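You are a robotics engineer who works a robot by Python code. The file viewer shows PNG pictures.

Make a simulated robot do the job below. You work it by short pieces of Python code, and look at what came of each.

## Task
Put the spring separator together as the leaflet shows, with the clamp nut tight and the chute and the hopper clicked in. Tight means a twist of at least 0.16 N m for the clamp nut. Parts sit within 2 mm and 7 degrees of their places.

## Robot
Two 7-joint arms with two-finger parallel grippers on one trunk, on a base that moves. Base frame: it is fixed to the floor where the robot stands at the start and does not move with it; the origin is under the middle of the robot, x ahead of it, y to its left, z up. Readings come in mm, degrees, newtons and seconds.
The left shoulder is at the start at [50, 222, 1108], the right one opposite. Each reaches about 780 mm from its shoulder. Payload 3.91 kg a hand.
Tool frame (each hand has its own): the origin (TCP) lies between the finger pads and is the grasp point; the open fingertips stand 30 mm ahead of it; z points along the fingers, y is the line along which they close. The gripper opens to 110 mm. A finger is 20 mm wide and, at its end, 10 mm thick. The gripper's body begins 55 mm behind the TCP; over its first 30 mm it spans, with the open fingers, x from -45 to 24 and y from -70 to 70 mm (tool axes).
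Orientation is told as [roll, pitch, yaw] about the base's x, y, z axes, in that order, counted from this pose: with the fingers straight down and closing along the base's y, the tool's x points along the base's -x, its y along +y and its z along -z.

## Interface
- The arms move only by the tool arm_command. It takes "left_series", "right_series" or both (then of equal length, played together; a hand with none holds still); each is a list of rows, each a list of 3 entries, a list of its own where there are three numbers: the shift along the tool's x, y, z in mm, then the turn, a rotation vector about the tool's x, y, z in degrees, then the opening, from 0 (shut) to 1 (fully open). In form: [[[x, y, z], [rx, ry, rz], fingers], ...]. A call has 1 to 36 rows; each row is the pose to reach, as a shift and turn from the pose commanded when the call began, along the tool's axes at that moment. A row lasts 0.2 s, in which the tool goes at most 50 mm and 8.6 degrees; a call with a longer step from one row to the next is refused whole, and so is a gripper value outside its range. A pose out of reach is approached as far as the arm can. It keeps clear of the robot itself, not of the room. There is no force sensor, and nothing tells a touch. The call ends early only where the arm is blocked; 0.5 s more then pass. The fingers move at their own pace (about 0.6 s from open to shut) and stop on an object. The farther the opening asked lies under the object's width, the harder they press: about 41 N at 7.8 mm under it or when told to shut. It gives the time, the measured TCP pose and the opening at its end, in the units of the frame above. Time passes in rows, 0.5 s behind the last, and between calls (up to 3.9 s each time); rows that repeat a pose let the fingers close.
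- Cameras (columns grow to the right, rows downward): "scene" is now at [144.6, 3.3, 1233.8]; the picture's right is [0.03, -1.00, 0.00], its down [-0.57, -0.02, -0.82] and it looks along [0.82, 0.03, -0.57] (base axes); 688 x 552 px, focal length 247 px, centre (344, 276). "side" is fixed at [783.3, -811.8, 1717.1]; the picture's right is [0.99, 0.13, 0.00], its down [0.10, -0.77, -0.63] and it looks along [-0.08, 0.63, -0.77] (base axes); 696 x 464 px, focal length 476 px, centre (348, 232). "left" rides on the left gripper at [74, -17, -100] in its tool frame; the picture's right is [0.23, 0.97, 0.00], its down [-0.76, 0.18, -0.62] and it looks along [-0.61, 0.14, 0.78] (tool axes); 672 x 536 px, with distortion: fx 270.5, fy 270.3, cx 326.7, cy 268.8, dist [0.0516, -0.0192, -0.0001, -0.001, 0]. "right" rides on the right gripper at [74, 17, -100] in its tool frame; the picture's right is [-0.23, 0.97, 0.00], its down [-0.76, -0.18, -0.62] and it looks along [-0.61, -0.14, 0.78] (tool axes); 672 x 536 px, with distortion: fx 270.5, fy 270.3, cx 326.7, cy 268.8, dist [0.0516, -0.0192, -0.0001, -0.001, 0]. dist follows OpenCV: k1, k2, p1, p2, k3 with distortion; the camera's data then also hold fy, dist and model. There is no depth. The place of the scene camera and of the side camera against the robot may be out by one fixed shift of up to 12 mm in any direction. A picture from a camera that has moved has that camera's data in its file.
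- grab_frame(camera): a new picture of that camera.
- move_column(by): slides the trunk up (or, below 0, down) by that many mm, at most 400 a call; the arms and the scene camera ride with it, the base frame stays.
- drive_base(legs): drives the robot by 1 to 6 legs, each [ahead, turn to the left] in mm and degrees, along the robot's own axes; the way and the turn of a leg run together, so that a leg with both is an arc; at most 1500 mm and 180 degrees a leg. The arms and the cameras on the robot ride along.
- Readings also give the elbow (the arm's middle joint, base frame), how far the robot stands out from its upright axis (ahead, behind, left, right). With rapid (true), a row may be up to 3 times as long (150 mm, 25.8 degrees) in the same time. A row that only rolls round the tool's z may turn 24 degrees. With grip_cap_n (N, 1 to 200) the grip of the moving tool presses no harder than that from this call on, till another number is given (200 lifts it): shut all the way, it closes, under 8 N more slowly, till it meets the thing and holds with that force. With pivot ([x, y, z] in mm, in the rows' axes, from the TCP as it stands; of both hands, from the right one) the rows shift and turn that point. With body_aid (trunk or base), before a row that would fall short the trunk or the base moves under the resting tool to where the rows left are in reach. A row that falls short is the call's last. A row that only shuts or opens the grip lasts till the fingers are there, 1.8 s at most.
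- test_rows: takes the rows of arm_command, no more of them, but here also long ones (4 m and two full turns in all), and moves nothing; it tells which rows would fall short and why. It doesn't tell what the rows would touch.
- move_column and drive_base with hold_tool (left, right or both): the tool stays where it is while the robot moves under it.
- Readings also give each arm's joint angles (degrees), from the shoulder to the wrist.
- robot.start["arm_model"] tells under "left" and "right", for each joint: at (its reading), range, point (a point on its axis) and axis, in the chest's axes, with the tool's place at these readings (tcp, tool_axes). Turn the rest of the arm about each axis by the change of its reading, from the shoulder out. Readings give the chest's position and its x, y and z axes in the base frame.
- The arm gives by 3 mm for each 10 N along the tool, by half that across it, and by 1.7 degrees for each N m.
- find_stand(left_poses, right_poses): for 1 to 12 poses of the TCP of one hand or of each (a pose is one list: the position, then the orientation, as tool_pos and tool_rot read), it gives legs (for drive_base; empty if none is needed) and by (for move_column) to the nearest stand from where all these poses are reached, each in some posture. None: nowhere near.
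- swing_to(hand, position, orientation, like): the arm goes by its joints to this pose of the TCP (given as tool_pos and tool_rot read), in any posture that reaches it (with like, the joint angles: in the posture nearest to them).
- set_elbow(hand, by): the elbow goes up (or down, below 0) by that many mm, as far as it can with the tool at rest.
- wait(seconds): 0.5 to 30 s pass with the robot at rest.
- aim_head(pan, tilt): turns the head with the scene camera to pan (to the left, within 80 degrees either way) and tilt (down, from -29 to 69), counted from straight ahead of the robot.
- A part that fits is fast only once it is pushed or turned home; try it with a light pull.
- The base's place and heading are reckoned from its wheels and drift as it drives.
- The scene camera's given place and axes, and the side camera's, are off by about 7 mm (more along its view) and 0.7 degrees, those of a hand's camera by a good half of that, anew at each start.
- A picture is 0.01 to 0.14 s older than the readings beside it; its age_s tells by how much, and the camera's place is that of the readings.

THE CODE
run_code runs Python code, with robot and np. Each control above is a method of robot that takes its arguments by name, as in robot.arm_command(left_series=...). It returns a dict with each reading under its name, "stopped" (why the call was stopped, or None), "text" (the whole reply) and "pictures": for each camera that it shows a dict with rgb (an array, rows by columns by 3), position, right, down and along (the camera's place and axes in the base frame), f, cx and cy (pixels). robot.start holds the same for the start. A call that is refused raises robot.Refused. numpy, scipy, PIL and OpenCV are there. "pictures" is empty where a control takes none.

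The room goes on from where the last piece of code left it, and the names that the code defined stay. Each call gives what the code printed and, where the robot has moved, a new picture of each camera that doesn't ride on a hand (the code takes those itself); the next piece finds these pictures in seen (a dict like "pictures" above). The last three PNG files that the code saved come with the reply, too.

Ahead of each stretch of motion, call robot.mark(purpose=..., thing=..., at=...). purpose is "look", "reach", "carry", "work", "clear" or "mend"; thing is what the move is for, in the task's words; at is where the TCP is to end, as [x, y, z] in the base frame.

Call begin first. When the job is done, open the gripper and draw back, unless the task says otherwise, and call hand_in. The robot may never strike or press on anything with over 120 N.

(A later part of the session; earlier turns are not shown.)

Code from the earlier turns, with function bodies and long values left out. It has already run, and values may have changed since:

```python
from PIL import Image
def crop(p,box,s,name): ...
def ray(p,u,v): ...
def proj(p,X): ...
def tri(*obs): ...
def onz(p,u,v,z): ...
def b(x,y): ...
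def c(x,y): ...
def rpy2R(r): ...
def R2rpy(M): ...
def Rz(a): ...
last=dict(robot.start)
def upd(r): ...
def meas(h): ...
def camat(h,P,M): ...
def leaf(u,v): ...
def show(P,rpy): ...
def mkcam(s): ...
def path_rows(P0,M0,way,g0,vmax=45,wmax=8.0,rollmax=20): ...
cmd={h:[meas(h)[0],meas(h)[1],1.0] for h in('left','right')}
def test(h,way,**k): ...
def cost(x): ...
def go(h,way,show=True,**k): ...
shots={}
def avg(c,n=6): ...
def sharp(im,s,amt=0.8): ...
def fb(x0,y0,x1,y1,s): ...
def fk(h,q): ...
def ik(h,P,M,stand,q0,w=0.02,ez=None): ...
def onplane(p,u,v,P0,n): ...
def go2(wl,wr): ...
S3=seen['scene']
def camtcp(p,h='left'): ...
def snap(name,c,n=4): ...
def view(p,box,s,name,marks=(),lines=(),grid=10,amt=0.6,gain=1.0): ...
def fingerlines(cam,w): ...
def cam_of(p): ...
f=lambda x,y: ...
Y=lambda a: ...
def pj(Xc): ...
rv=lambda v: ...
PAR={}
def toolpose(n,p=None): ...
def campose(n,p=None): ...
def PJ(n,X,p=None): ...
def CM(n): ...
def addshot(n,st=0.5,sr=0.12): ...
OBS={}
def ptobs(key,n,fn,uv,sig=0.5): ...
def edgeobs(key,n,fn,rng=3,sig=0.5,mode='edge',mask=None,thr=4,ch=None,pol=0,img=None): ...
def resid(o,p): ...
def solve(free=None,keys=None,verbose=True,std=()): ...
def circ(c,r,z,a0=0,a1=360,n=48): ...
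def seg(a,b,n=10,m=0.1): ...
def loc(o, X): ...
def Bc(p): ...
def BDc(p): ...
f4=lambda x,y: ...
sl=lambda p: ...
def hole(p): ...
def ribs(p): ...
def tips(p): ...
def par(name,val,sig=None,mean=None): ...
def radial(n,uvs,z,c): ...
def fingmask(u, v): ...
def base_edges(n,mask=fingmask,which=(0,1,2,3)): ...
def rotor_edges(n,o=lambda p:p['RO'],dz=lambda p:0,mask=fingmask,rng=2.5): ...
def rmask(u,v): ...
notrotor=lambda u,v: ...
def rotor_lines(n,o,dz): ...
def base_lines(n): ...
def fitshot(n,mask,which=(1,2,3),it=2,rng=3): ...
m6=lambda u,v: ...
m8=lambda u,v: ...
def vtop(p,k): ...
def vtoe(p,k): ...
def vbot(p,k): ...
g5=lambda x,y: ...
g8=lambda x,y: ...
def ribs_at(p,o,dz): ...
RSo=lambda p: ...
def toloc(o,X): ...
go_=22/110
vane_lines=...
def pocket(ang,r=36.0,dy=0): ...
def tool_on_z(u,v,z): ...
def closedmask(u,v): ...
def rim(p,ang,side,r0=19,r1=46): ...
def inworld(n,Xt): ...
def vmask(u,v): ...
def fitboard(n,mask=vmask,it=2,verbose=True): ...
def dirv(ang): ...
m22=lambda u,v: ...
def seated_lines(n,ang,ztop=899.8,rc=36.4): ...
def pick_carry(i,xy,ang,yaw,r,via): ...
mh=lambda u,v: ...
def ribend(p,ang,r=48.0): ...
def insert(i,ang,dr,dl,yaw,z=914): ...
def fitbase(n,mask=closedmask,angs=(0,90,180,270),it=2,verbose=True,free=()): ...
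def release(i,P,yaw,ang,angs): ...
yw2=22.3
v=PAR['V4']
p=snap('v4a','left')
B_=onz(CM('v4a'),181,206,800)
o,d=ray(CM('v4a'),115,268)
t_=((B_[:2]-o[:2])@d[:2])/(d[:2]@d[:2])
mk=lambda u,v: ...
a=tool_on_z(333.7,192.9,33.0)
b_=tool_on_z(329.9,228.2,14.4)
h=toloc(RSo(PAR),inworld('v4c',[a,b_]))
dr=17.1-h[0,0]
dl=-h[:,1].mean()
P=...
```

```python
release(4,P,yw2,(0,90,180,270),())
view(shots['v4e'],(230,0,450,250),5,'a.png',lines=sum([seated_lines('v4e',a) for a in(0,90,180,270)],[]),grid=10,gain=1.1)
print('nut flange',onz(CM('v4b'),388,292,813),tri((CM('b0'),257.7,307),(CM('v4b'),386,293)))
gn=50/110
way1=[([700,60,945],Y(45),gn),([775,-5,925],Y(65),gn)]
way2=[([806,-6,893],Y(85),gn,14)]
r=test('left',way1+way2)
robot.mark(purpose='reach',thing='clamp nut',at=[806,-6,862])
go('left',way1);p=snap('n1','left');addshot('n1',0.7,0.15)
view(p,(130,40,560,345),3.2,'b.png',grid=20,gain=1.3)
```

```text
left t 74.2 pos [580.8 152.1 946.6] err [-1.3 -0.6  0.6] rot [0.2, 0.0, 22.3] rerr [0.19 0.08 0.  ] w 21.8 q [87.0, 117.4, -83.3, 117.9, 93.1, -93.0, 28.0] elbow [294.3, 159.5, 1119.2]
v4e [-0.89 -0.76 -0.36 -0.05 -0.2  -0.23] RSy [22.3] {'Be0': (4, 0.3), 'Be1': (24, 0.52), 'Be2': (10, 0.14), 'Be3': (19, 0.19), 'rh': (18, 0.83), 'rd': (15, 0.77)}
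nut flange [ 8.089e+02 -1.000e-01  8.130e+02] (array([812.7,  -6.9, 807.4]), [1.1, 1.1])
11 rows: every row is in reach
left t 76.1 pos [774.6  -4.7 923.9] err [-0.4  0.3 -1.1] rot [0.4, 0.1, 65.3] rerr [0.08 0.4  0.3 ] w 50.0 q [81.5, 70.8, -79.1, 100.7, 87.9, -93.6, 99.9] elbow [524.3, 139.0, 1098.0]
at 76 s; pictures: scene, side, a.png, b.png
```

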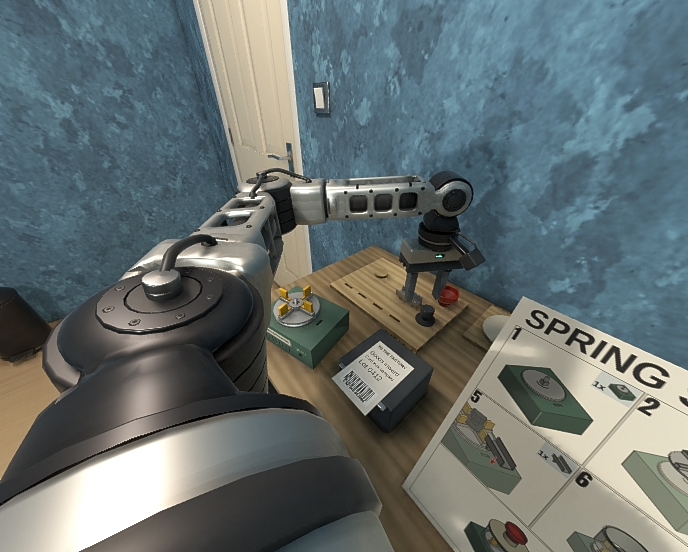

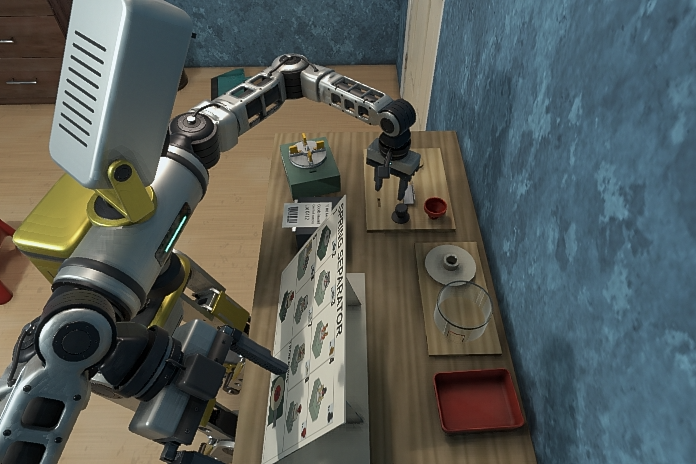

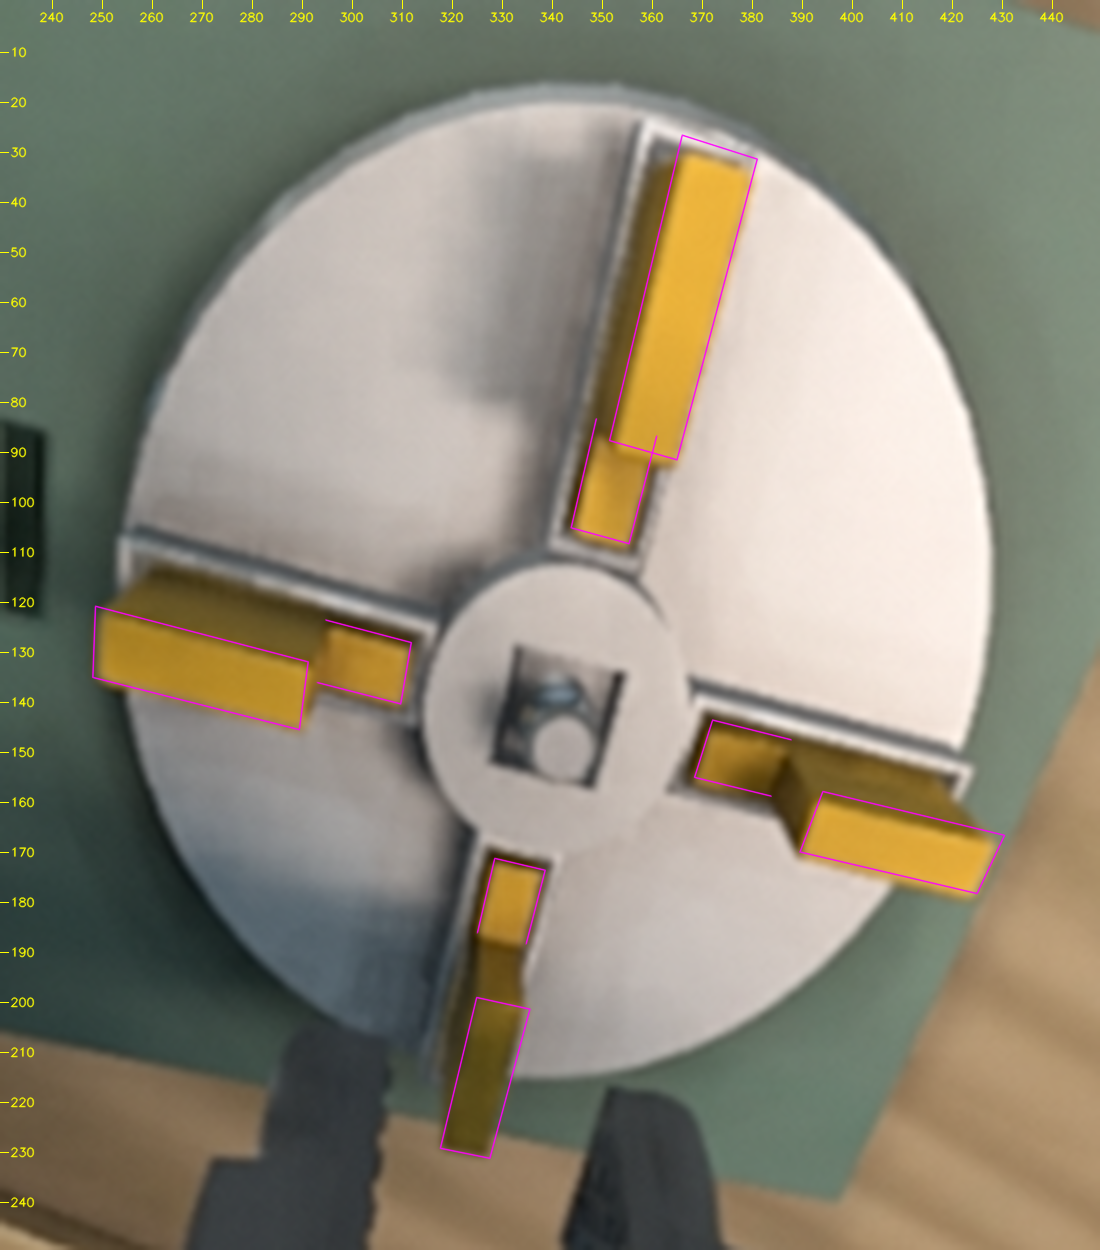

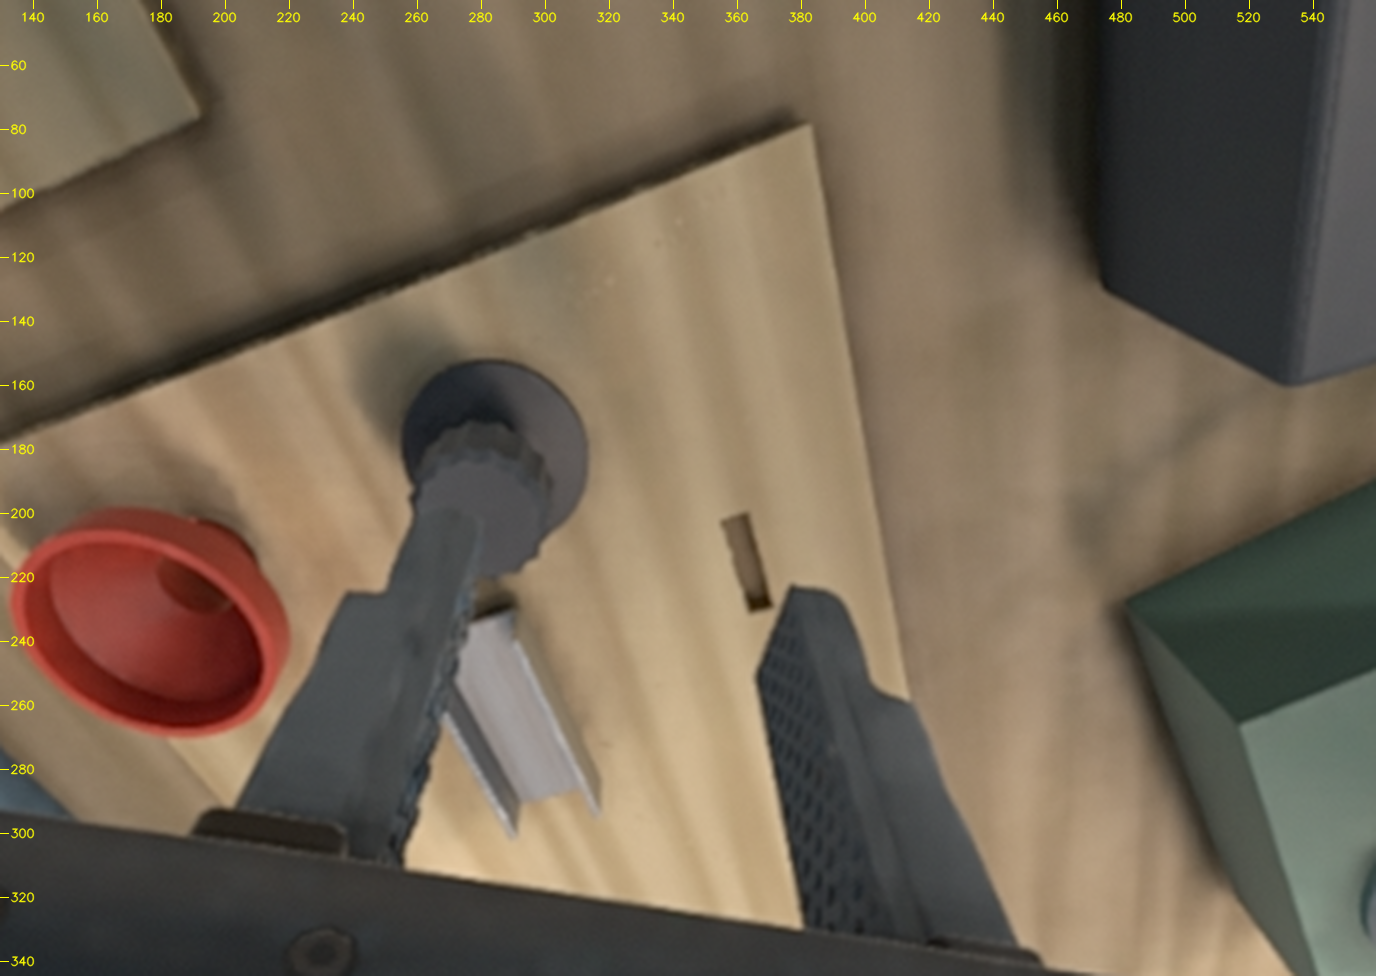

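```python
def m50(u,v): return v<288+(u-100)*0.148-4 and not(v>193 and 255-(v-193)*.6<u<284) and not(v>217 and 360<u<400+(v-217)*.6)
fitboard('n1',mask=m50)
c1=CM('n1')
par('N',[808.,-5.]);par('Nf',[23.5,812.5],[3,0.7])
for it in range(3):
    edgeobs('nf1','n1',lambda p:circ(p['N'],*p['Nf'],150,380,36),rng=3,sig=0.4,mask=lambda u,v:m50(u,v) and (v<190 or u>303))
    solve(free=['N','Nf'],keys=['nf1'],verbose=(it==2))
for z in(840,845,850,855): print(z,toloc([*PAR['N'],0],[onz(c1,*a,z) for a in((281,183),(300,200),(290,218),(262,195))])[:,:2].tolist())
x,y=PAR['N']
go('left',[([x,y,893],Y(85),gn,14)]);p=snap('n2','left');fitboard('n2',mask=m50)
view(p,(250,120,410,300),7,'b.png',lines=[PJ('n2',circ(PAR['N'],*PAR['Nf'])),PJ('n2',circ(PAR['N'],14.5,848))],grid=10,gain=1.6)
view(p,(130,40,560,345),3.2,'c.png',grid=20,gain=1.3)
```

```text
n1 [ 0.3  -0.12 -0.38  0.02 -0.02  0.3 ] {'bde1': (13, 1.15), 'bde2': (40, 0.21), 'bde3': (16, 0.16)}
  N [808.43  -5.04] +- [0.25 0.39]
  Nf [ 23.08 812.5 ] +- [0.23 0.7 ]
{'nf1': (33, 0.29)}
840 [[-3.63, -9.66], [-13.13, 4.74], [-2.03, 17.14], [12.17, -4.06]]
845 [[-4.83, -11.46], [-14.13, 2.64], [-3.33, 14.74], [10.47, -5.96]]
850 [[-6.03, -13.16], [-15.03, 0.54], [-4.63, 12.24], [8.87, -7.76]]
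855 [[-7.23, -14.86], [-16.03, -1.56], [-5.83, 9.74], [7.27, -9.66]]
left t 77.2 pos [808.5  -4.3 892.6] err [ 0.1  0.7 -0.4] rot [0.0, 0.0, 85.2] rerr [0.  0.  0.2] w 50.0 q [78.2, 65.0, -79.8, 91.4, 85.0, -89.6, 116.2] elbow [553.8, 127.1, 1086.0]
n2 [ 0.98  0.31  0.48  0.07 -0.11 -0.08] {'bde1': (15, 1.14), 'bde2': (40, 0.11), 'bde3': (14, 0.09)}
at 77 s; pictures: scene, side, b.png, c.png
```

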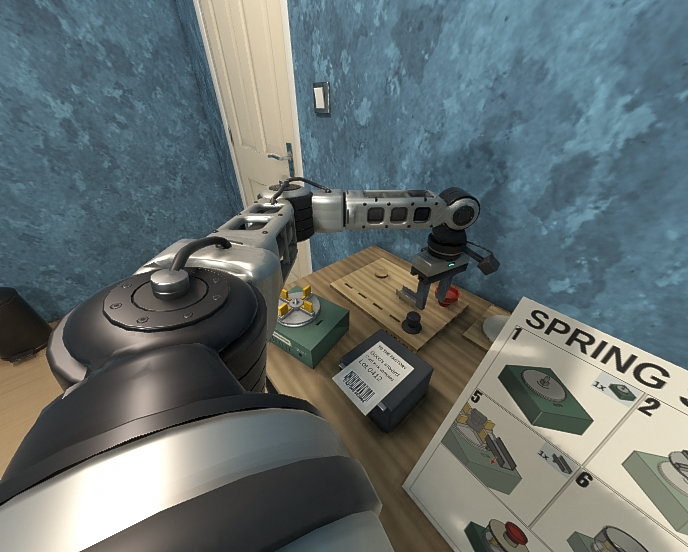

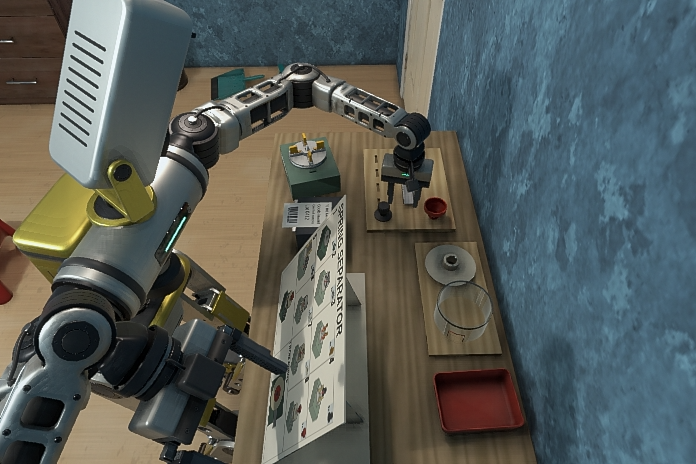

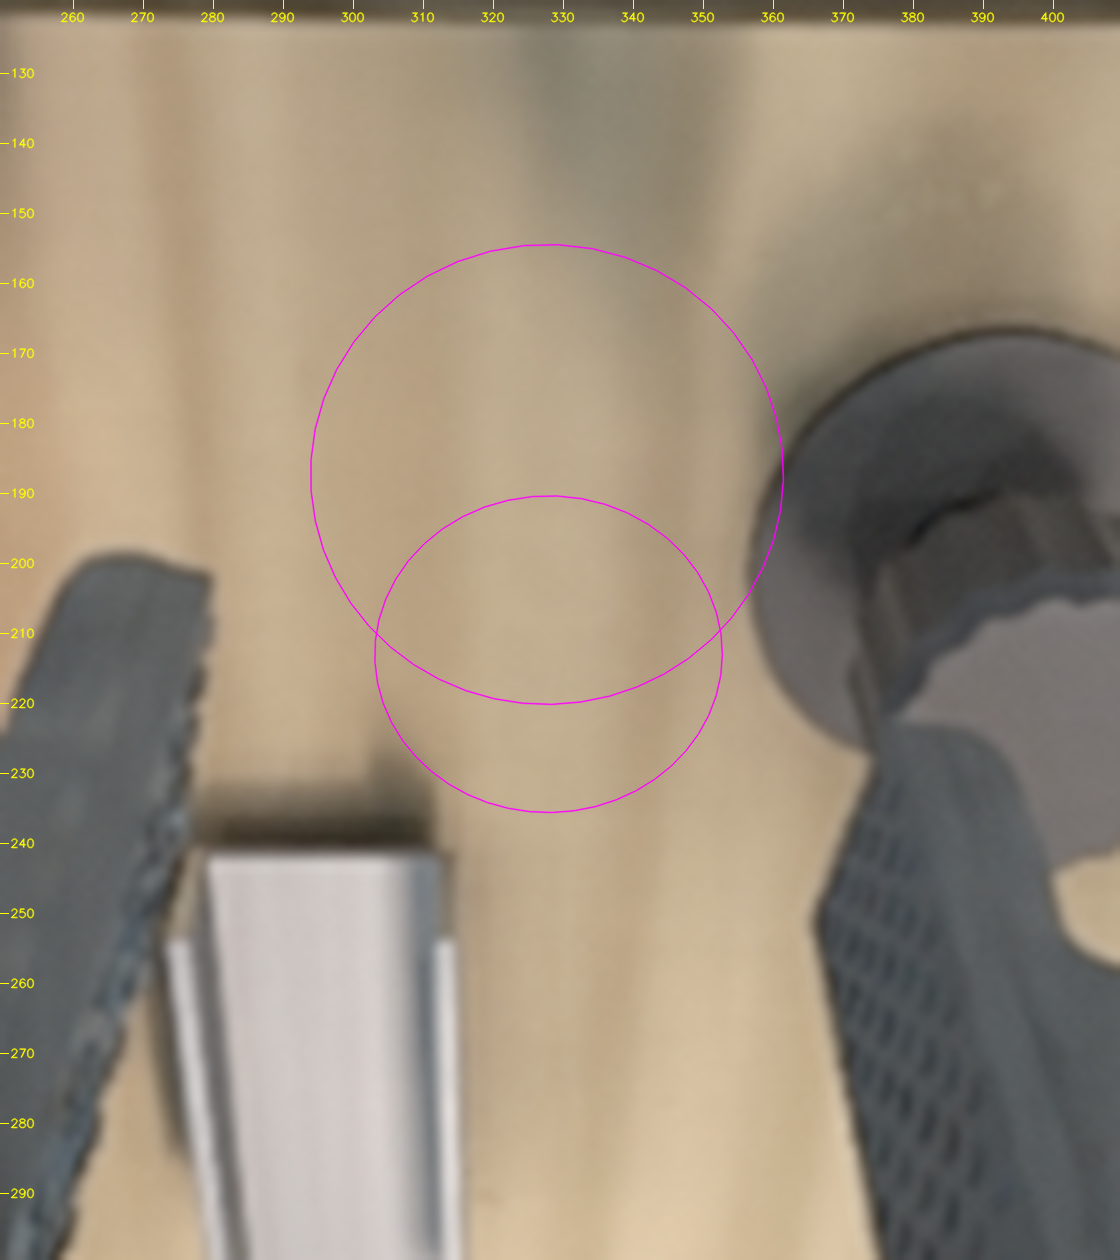

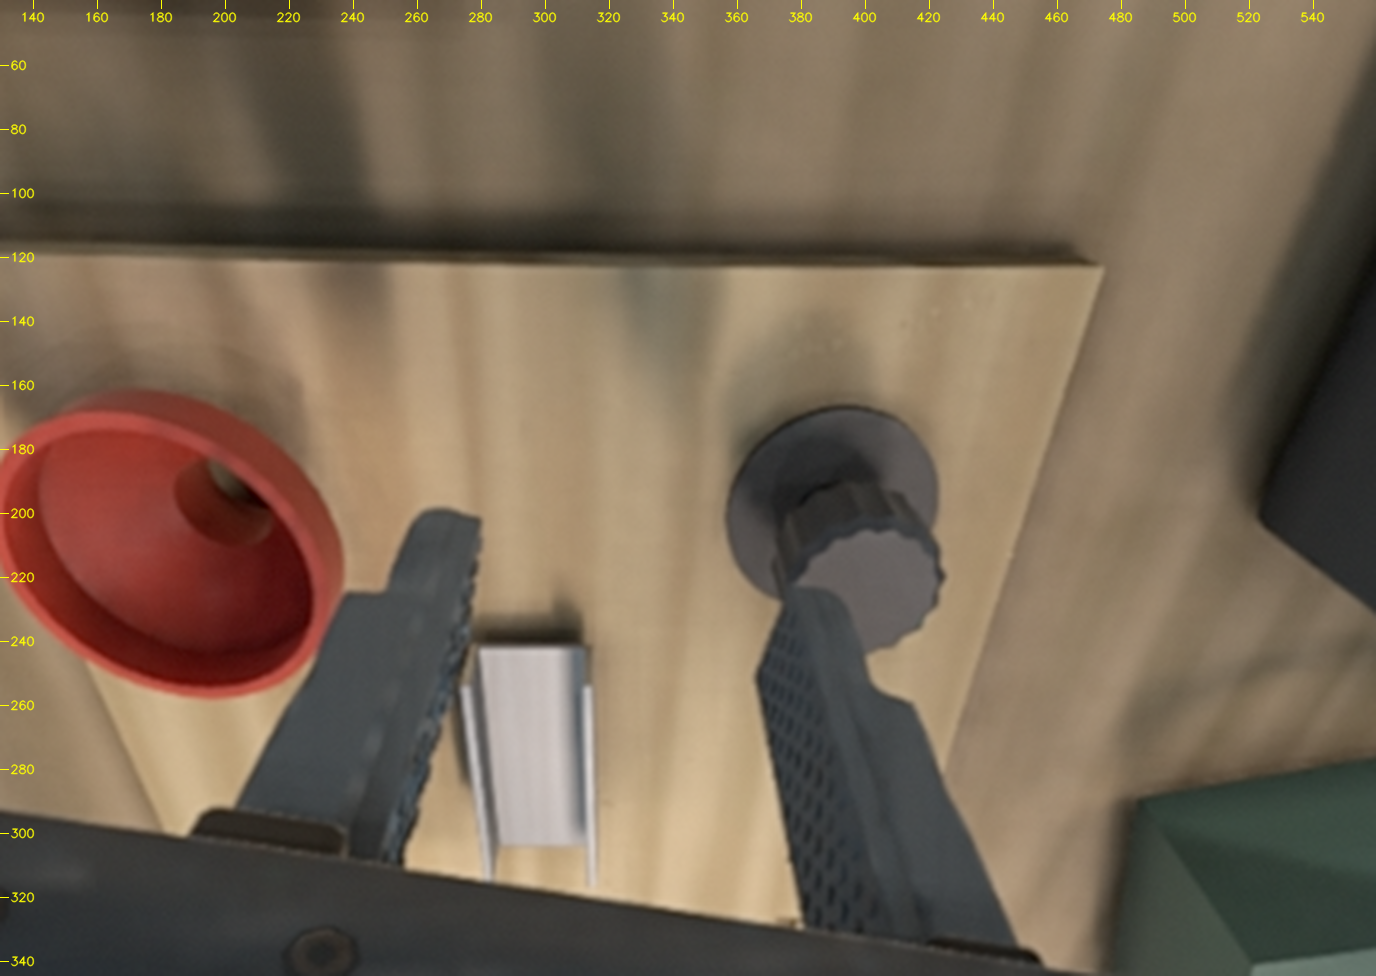

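```python
p2=snap('n2b','left');print('change',np.abs(p2['img']-shots['n2']['img'])[150:260,340:440].max())
c2=CM('n2');Nold=PAR['N'].copy()
par('N2',onz(c2,390.5,198,812.5)[:2]);par('Nk',[14.5,845.])
OBS.pop('nf1')
for it in range(3):
    edgeobs('nf2','n2',lambda p:circ(p['N2'],*p['Nf'],150,390,36),rng=3,sig=0.4,mask=lambda u,v:m50(u,v) and (v<200 or u<372))
    solve(free=['N2'],keys=['nf2'],verbose=(it==2))
print('moved',PAR['N2']-Nold)
for z in(840,843,846,850): print(z,np.round([np.linalg.norm(onz(c2,*a,z)[:2]-PAR['N2']) for a in((404,205),(423,219),(419,231),(402,243),(381,216),(390,208))],1))
view(shots['n2'],(340,150,450,270),10,'b.png',lines=[PJ('n2',circ(PAR['N2'],*PAR['Nf'])),PJ('n2',circ(PAR['N2'],13.5,843))],grid=10,gain=1.8)
```

```text
change 4.5
  N2 [764.9   -4.13] +- [0.16 0.16]
{'nf2': (30, 0.23)}
moved [-43.53384119   0.9166533 ]
840 [ 9.5 16.3 18.2 19.3 10.1  8.8]
843 [10.6 15.2 16.3 17.1 11.1 10.5]
846 [11.9 14.2 14.4 14.9 12.3 12.1]
850 [13.8 13.4 12.2 12.  14.1 14.3]
at 77 s; pictures: b.png
```

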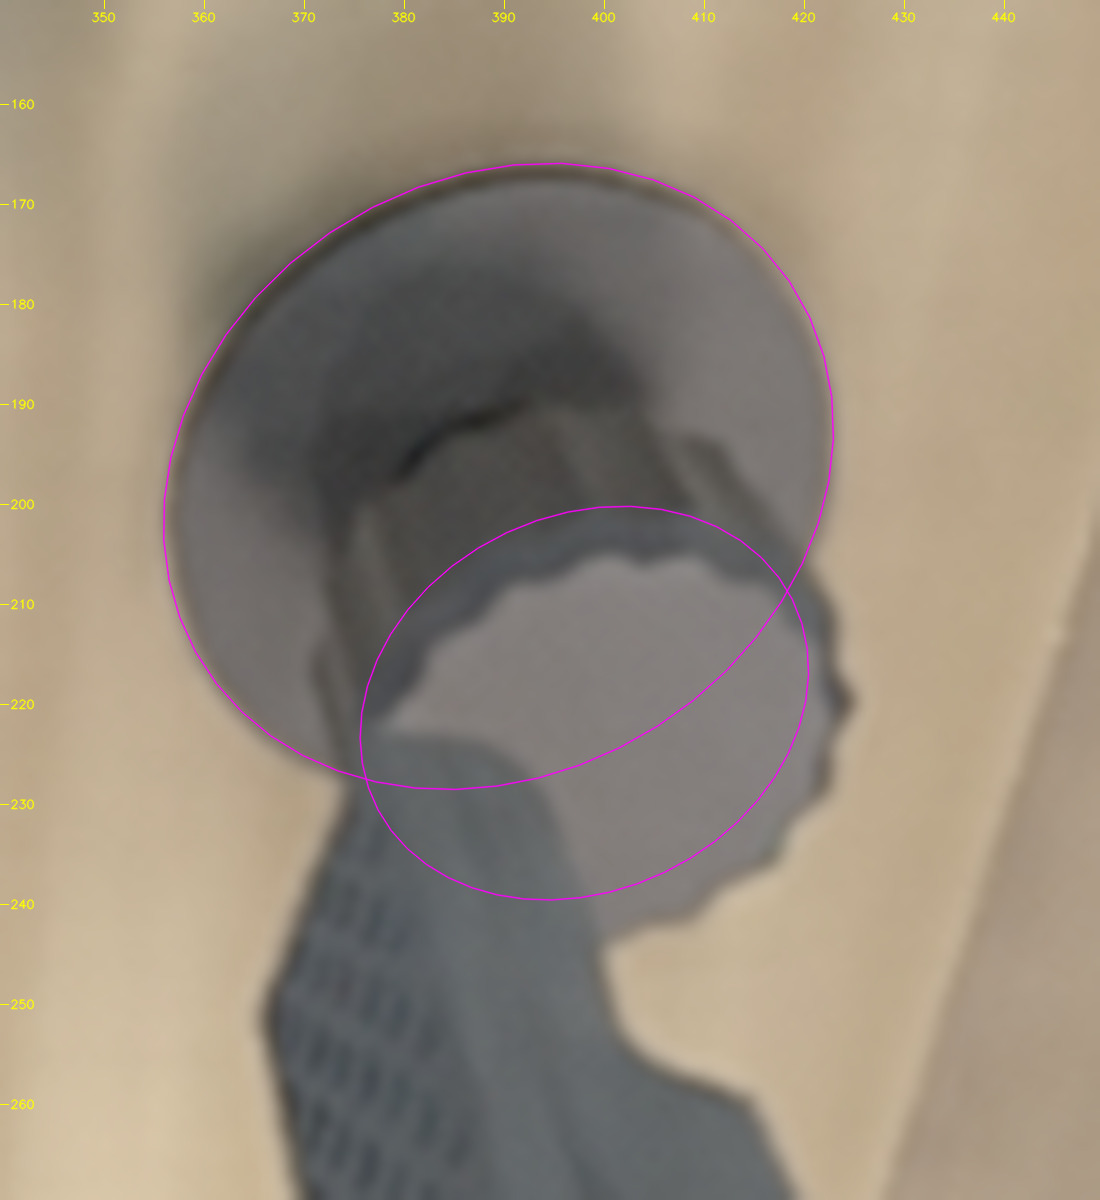

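```python
x,y=PAR['N2']
robot.mark(purpose='reach',thing='clamp nut',at=[x,y,862])
go('left',[([x+8,y,892],Y(92),gn,20),([x-0.3,y,884],Y(97),gn,12)]);p=snap('n3','left');fitboard('n3',mask=m50)
for it in range(2):
    edgeobs('nf3','n3',lambda p:circ(p['N2'],*p['Nf'],170,390,36),rng=3,sig=0.4,mask=lambda u,v:m50(u,v) and v<200)
    solve(free=['N2'],keys=['nf3'],verbose=(it==1))
print('tool',toolpose('n3')[0])
view(p,(260,140,400,270),8,'b.png',lines=[PJ('n3',circ(PAR['N2'],*PAR['Nf'])),PJ('n3',circ(PAR['N2'],13.2,848.5)),PJ('n3',circ(PAR['N2'],14.5,829))],grid=10,gain=1.8)
```

```text
left t 78.2 pos [765.   -5.3 883.2] err [ 0.4 -1.2 -0.8] rot [0.0, -0.1, 97.2] rerr [0.1  0.01 0.2 ] w 50.0 q [75.1, 72.4, -79.4, 103.0, 84.8, -87.6, 132.5] elbow [520.0, 145.2, 1089.8]
n3 [ 1.25 -0.49 -0.12  0.22 -0.11  0.06] {'bde1': (13, 0.87), 'bde2': (37, 0.66), 'bde3': (14, 0.16)}
  N2 [764.73  -4.07] +- [0.15 0.14]
{'nf3': (30, 0.35)}
tool [765.84388798  -4.61403439 883.87811081]
at 78 s; pictures: scene, side, b.png
```

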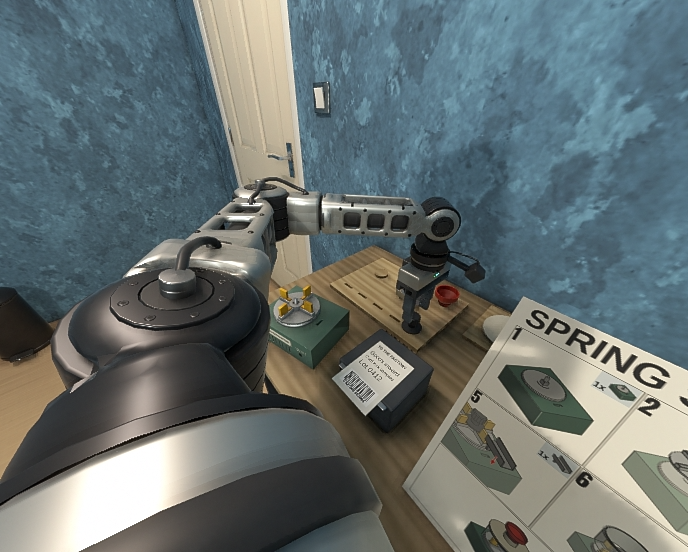

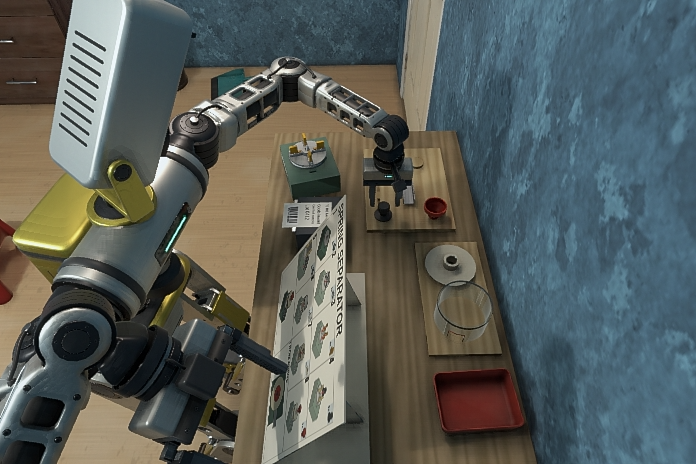

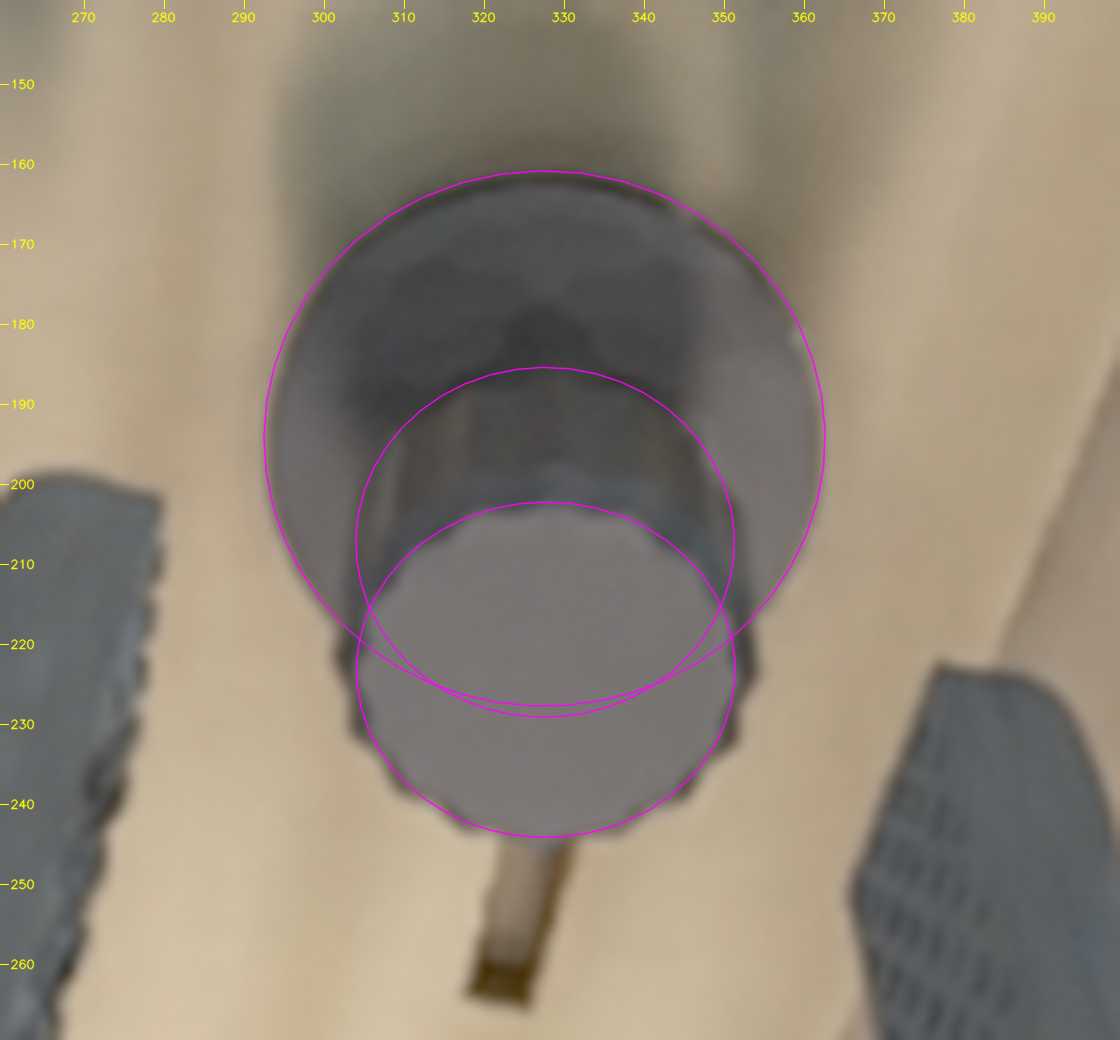

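```python
P=cmd['left'][0]+[-1.0,0.4,0];x,y=P[:2]
gc=18/110
go('left',[([x,y,862],Y(97),gn,8),([x,y,862],Y(97),gc)]);p=snap('n4','left')
def m30(u,v): return v<288+(u-100)*0.148-4 and not(v>196 and abs(u-328)<52+(v-203)*0.4)
fitboard('n4',mask=m30)
if 24<last['left_gripper_width']<32:
    bx,by=PAR['B'][:2]
    way=[([x-2,y+2,890],Y(101),gc,14),([720,30,935],Y(120),gc,32),([610,110,968],Y(152),gc,38),([bx+8,by-4,968],Y(160),gc,30),([bx,by,956],Y(160),gc,8)]
    r=test('left',way)
    if 'every row' in r['text']:
        robot.mark(purpose='carry',thing='clamp nut',at=[bx,by,945])
        go('left',way);p=snap('n5','left');addshot('n5',0.7,0.15)
        view(p,(200,70,460,320),5,'a.png',lines=rotor_lines('n5',RSo(PAR),PAR['RSz'][0])+base_lines('n5')+sum([seated_lines('n5',a) for a in(0,90,180,270)],[]),grid=10,gain=1.3)
        view(p,(270,150,390,290),8,'b.png',grid=10,gain=1.8)
        Image.fromarray(p['rgb']).save('c.png')
```

```text
left t 79.7 pos [763.8  -4.8 860.8] err [ 0.2 -1.1 -1.2] rot [0.1, -0.1, 97.1] rerr [0.09 0.11 0.1 ] w 28.0 q [74.0, 72.1, -82.3, 102.3, 83.5, -83.8, 132.3] elbow [519.0, 145.7, 1084.4]
n4 [ 1.67 -0.3   0.11 -0.04 -0.17  0.08] {'bde1': (7, 0.64), 'bde2': (34, 0.55), 'bde3': (7, 0.14)}
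14 rows: every row is in reach
left t 83.0 pos [547.4 138.6 955.8] err [-1.  -0.2 -0.2] rot [0.0, 0.1, 159.9] rerr [-0.03 -0.09 -0.1 ] w 27.9 q [81.8, 124.7, -78.4, 124.4, 96.6, -91.4, 165.1] elbow [257.6, 148.3, 1137.3]
at 83 s; pictures: scene, side, a.png, b.png, c.png
```

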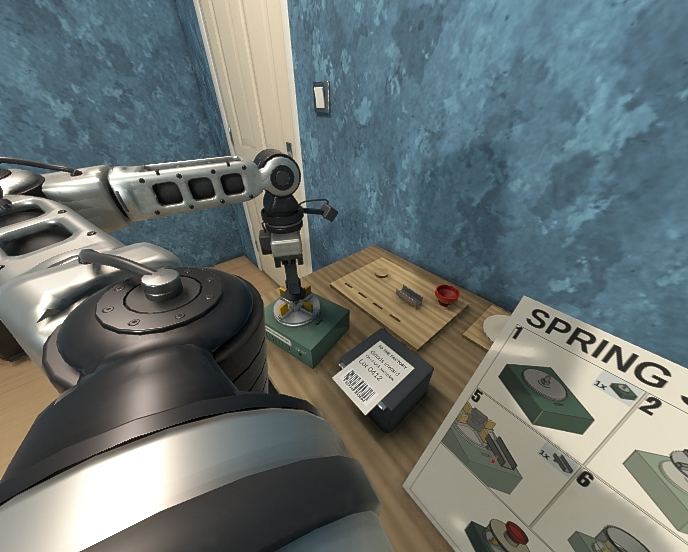

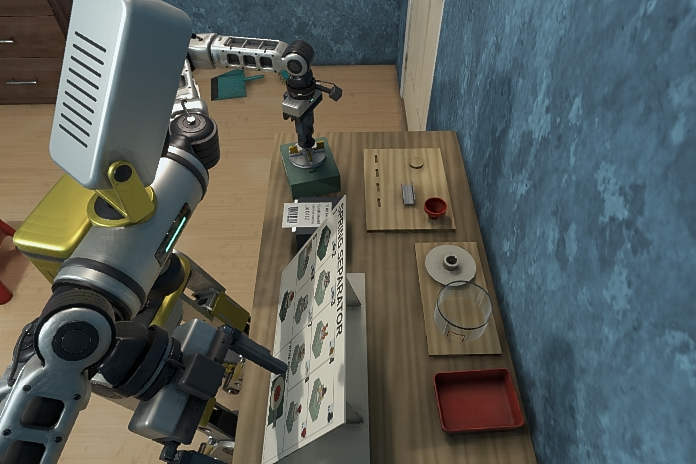

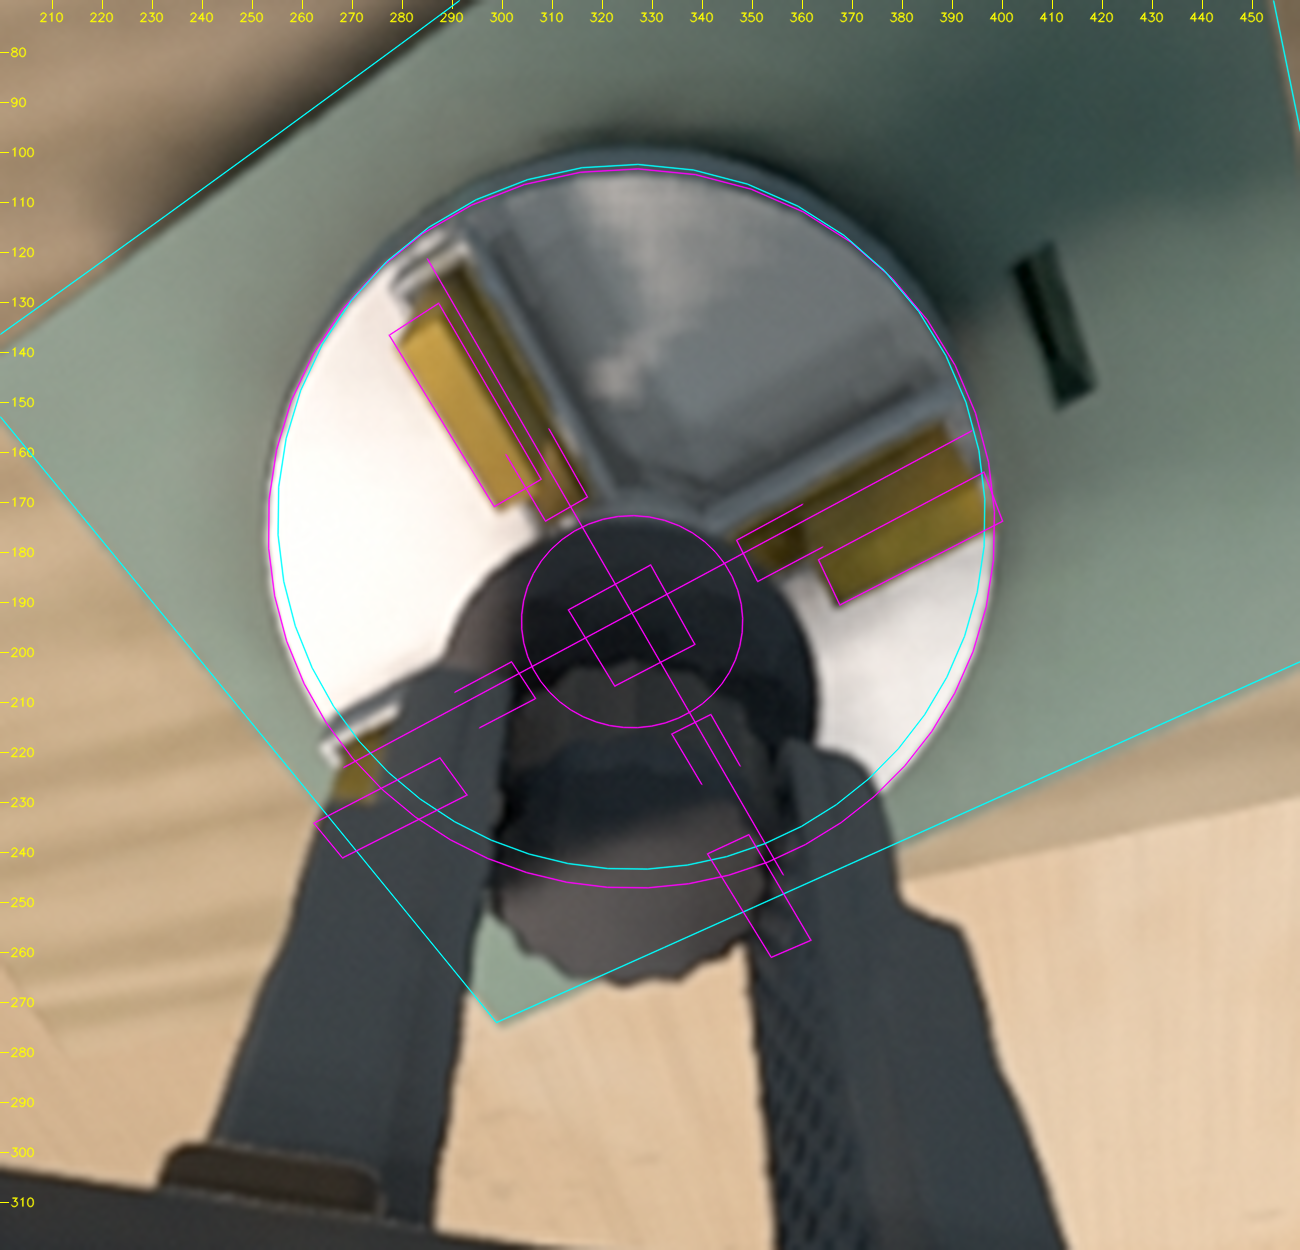

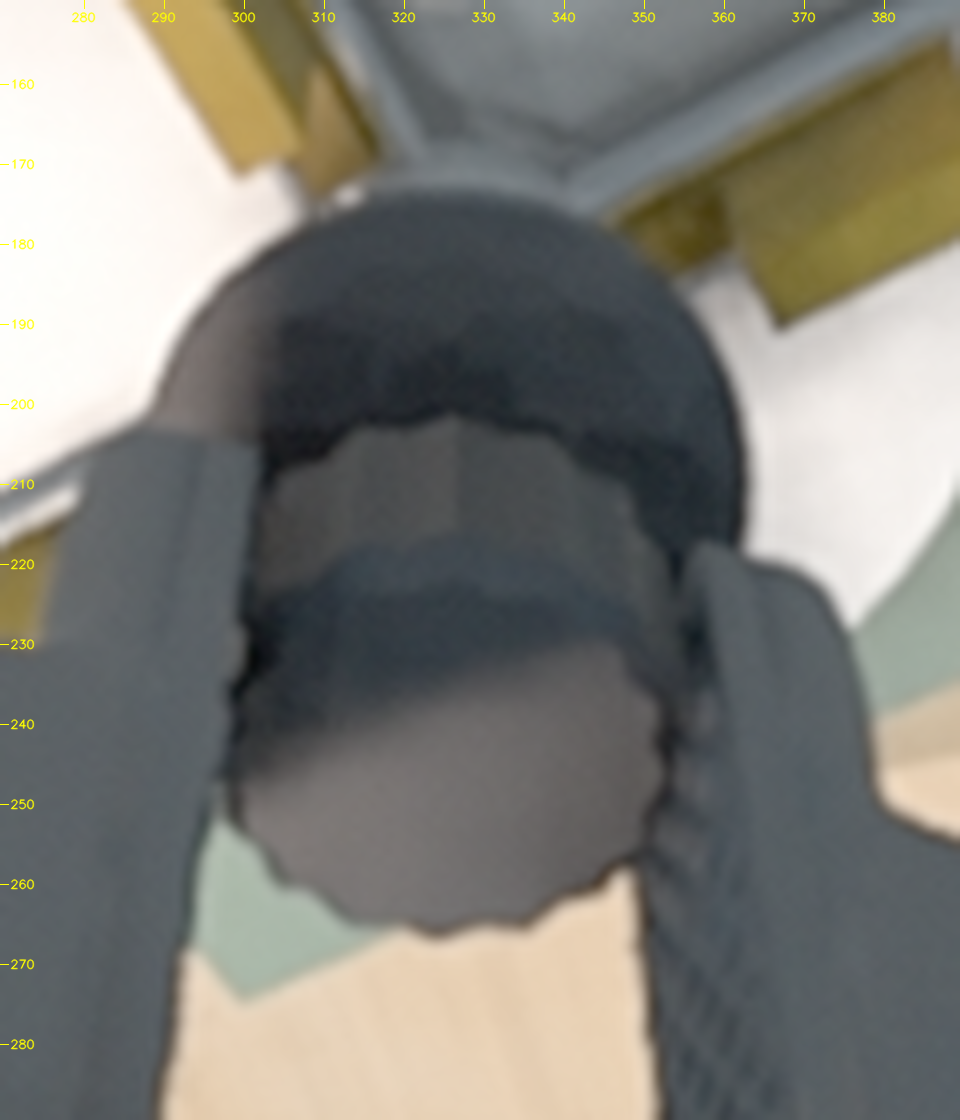

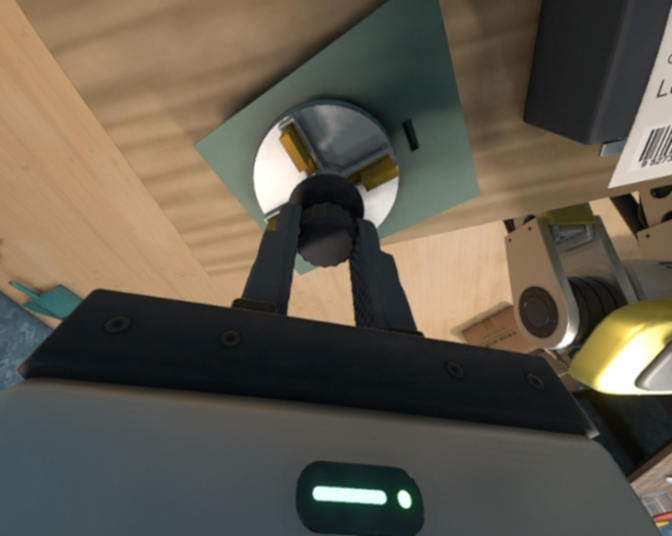

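```python
def mnut(u,v): return m30(u,v) and ((u-326)**2+(v-208)**2>42**2)
def fitbase2(n,mask,it=2,verbose=True):
    cm=CM(n)
    out=lambda u,v: mask(u,v) and np.linalg.norm(onz(cm,u,v,871)[:2]-PAR['B'][:2])>56 and np.linalg.norm(onz(cm,u,v,900)[:2]-PAR['B'][:2])>50
    for k in range(it):
        for i in range(4):
            a,b_=Bc(PAR)[i],Bc(PAR)[(i+1)%4];nrm=np.cross([0,0,1.],b_-a);nrm/=np.linalg.norm(nrm)
            dd=(cm['position']-a)@nrm
            if dd<0: edgeobs(f'Be{i}{n}',n,lambda p,i=i:seg(Bc(p)[i],Bc(p)[(i+1)%4],24,0.04),rng=3,sig=0.35,mask=out,ch=[-1,1,0],thr=1.5)
            elif dd>25 and i!=0: edgeobs(f'Be{i}{n}',n,lambda p,i=i:seg(Bc(p)[i],Bc(p)[(i+1)%4],24,0.04),rng=3,sig=0.35,mask=out,thr=3)
        for k_ in [k_ for k_ in OBS if OBS[k_]['n']==n and OBS[k_]['nr'] is not None and len(OBS[k_]['uv'])<3]: OBS.pop(k_)
        keys=[k for k in OBS if OBS[k]['n']==n]
        solve(free=['d_'+n],keys=keys,verbose=False)
    if verbose: print(n,PAR['d_'+n].round(2),{k[:-len(n)]:(len(OBS[k]['uv']),round(float(np.sqrt(np.mean(resid(OBS[k],PAR)**2))),2)) for k in keys})
fitbase2('n5',mnut)
par('Nt',[0.,0.]);
def nut_in_hand(n,z=49.6):
    for it in range(3):
        edgeobs('nt','tool',lambda p:circ(p['Nt'],PAR['Nf'][0],z,-75,95,36),rng=3,sig=0.4,mask=lambda u,v:v<202 or (u>358 and v<216),img=n)
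        solve(free=['Nt'],keys=['nt'],verbose=False)
    print(n,'nut in hand',PAR['Nt'].round(2),len(OBS['nt']['uv']),np.sqrt(np.mean(resid(OBS['nt'],PAR)**2)).round(2));OBS.pop('nt');return np.r_[PAR['Nt'],z]
nut_in_hand('n4');nh=nut_in_hand('n5')
print('knob top centre',tool_on_z(325.6,245,13.6))
W=inworld('n5',nh)[0];print('flange centre world',W,'offset',W[:2]-PAR['B'][:2])
```

```text
n5 [ 0.69 -0.47 -0.27  0.18 -0.21 -0.07] {'Be0': (9, 0.19), 'Be1': (10, 0.14), 'Be2': (21, 0.31), 'Be3': (22, 0.18)}
n4 nut in hand [-0.14 -0.37] 32 0.5
n5 nut in hand [-0.65 -0.33] 33 0.3
knob top centre [-0.1 -0.2 13.6]
flange centre world [548.77937938 139.01240868 906.13107004] offset [0.36809337 0.22986461]
at 83 s; pictures: none, as the robot has not moved
```

```python
P=cmd['left'][0]+[-0.4,-0.2,0];x,y=P[:2]
robot.mark(purpose='work',thing='clamp nut',at=[x,y,935])
go('left',[([x,y,949],Y(160),gc,7),([x,y,941],Y(160),gc,2.7)])
def nutshot(n,show=True):
    p=snap(n,'left');addshot(n,1.5,0.2);fitbase2(n,mnut);nh=nut_in_hand(n)
    W=inworld(n,nh+[0,0,2.1])[0];print('flange bottom',W.round(2),'offset',(W[:2]-PAR['B'][:2]).round(2))
    if show: view(p,(200,70,460,320),5,'a.png',lines=base_lines(n)+sum([seated_lines(n,a) for a in(0,90,180,270)],[]),grid=10,gain=1.5)
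nutshot('n6')
```

```text
left t 84.5 pos [547.4 138.9 941.3] err [-0.6  0.3  0.3] rot [0.0, 0.0, 159.9] rerr [ 0.   0.  -0.1] w 27.9 q [81.1, 124.9, -81.2, 124.9, 95.0, -88.3, 165.3] elbow [259.5, 147.8, 1139.7]
n6 [ 0.95 -1.04 -0.09  0.29 -0.24 -0.1 ] {'Be0': (9, 0.16), 'Be1': (9, 0.14), 'Be2': (20, 0.27), 'Be3': (21, 0.14)}
n6 nut in hand [-0.67 -0.32] 33 0.53
flange bottom [548.65 138.33 889.21] offset [ 0.24 -0.45]
at 84 s; pictures: scene, side, a.png
```

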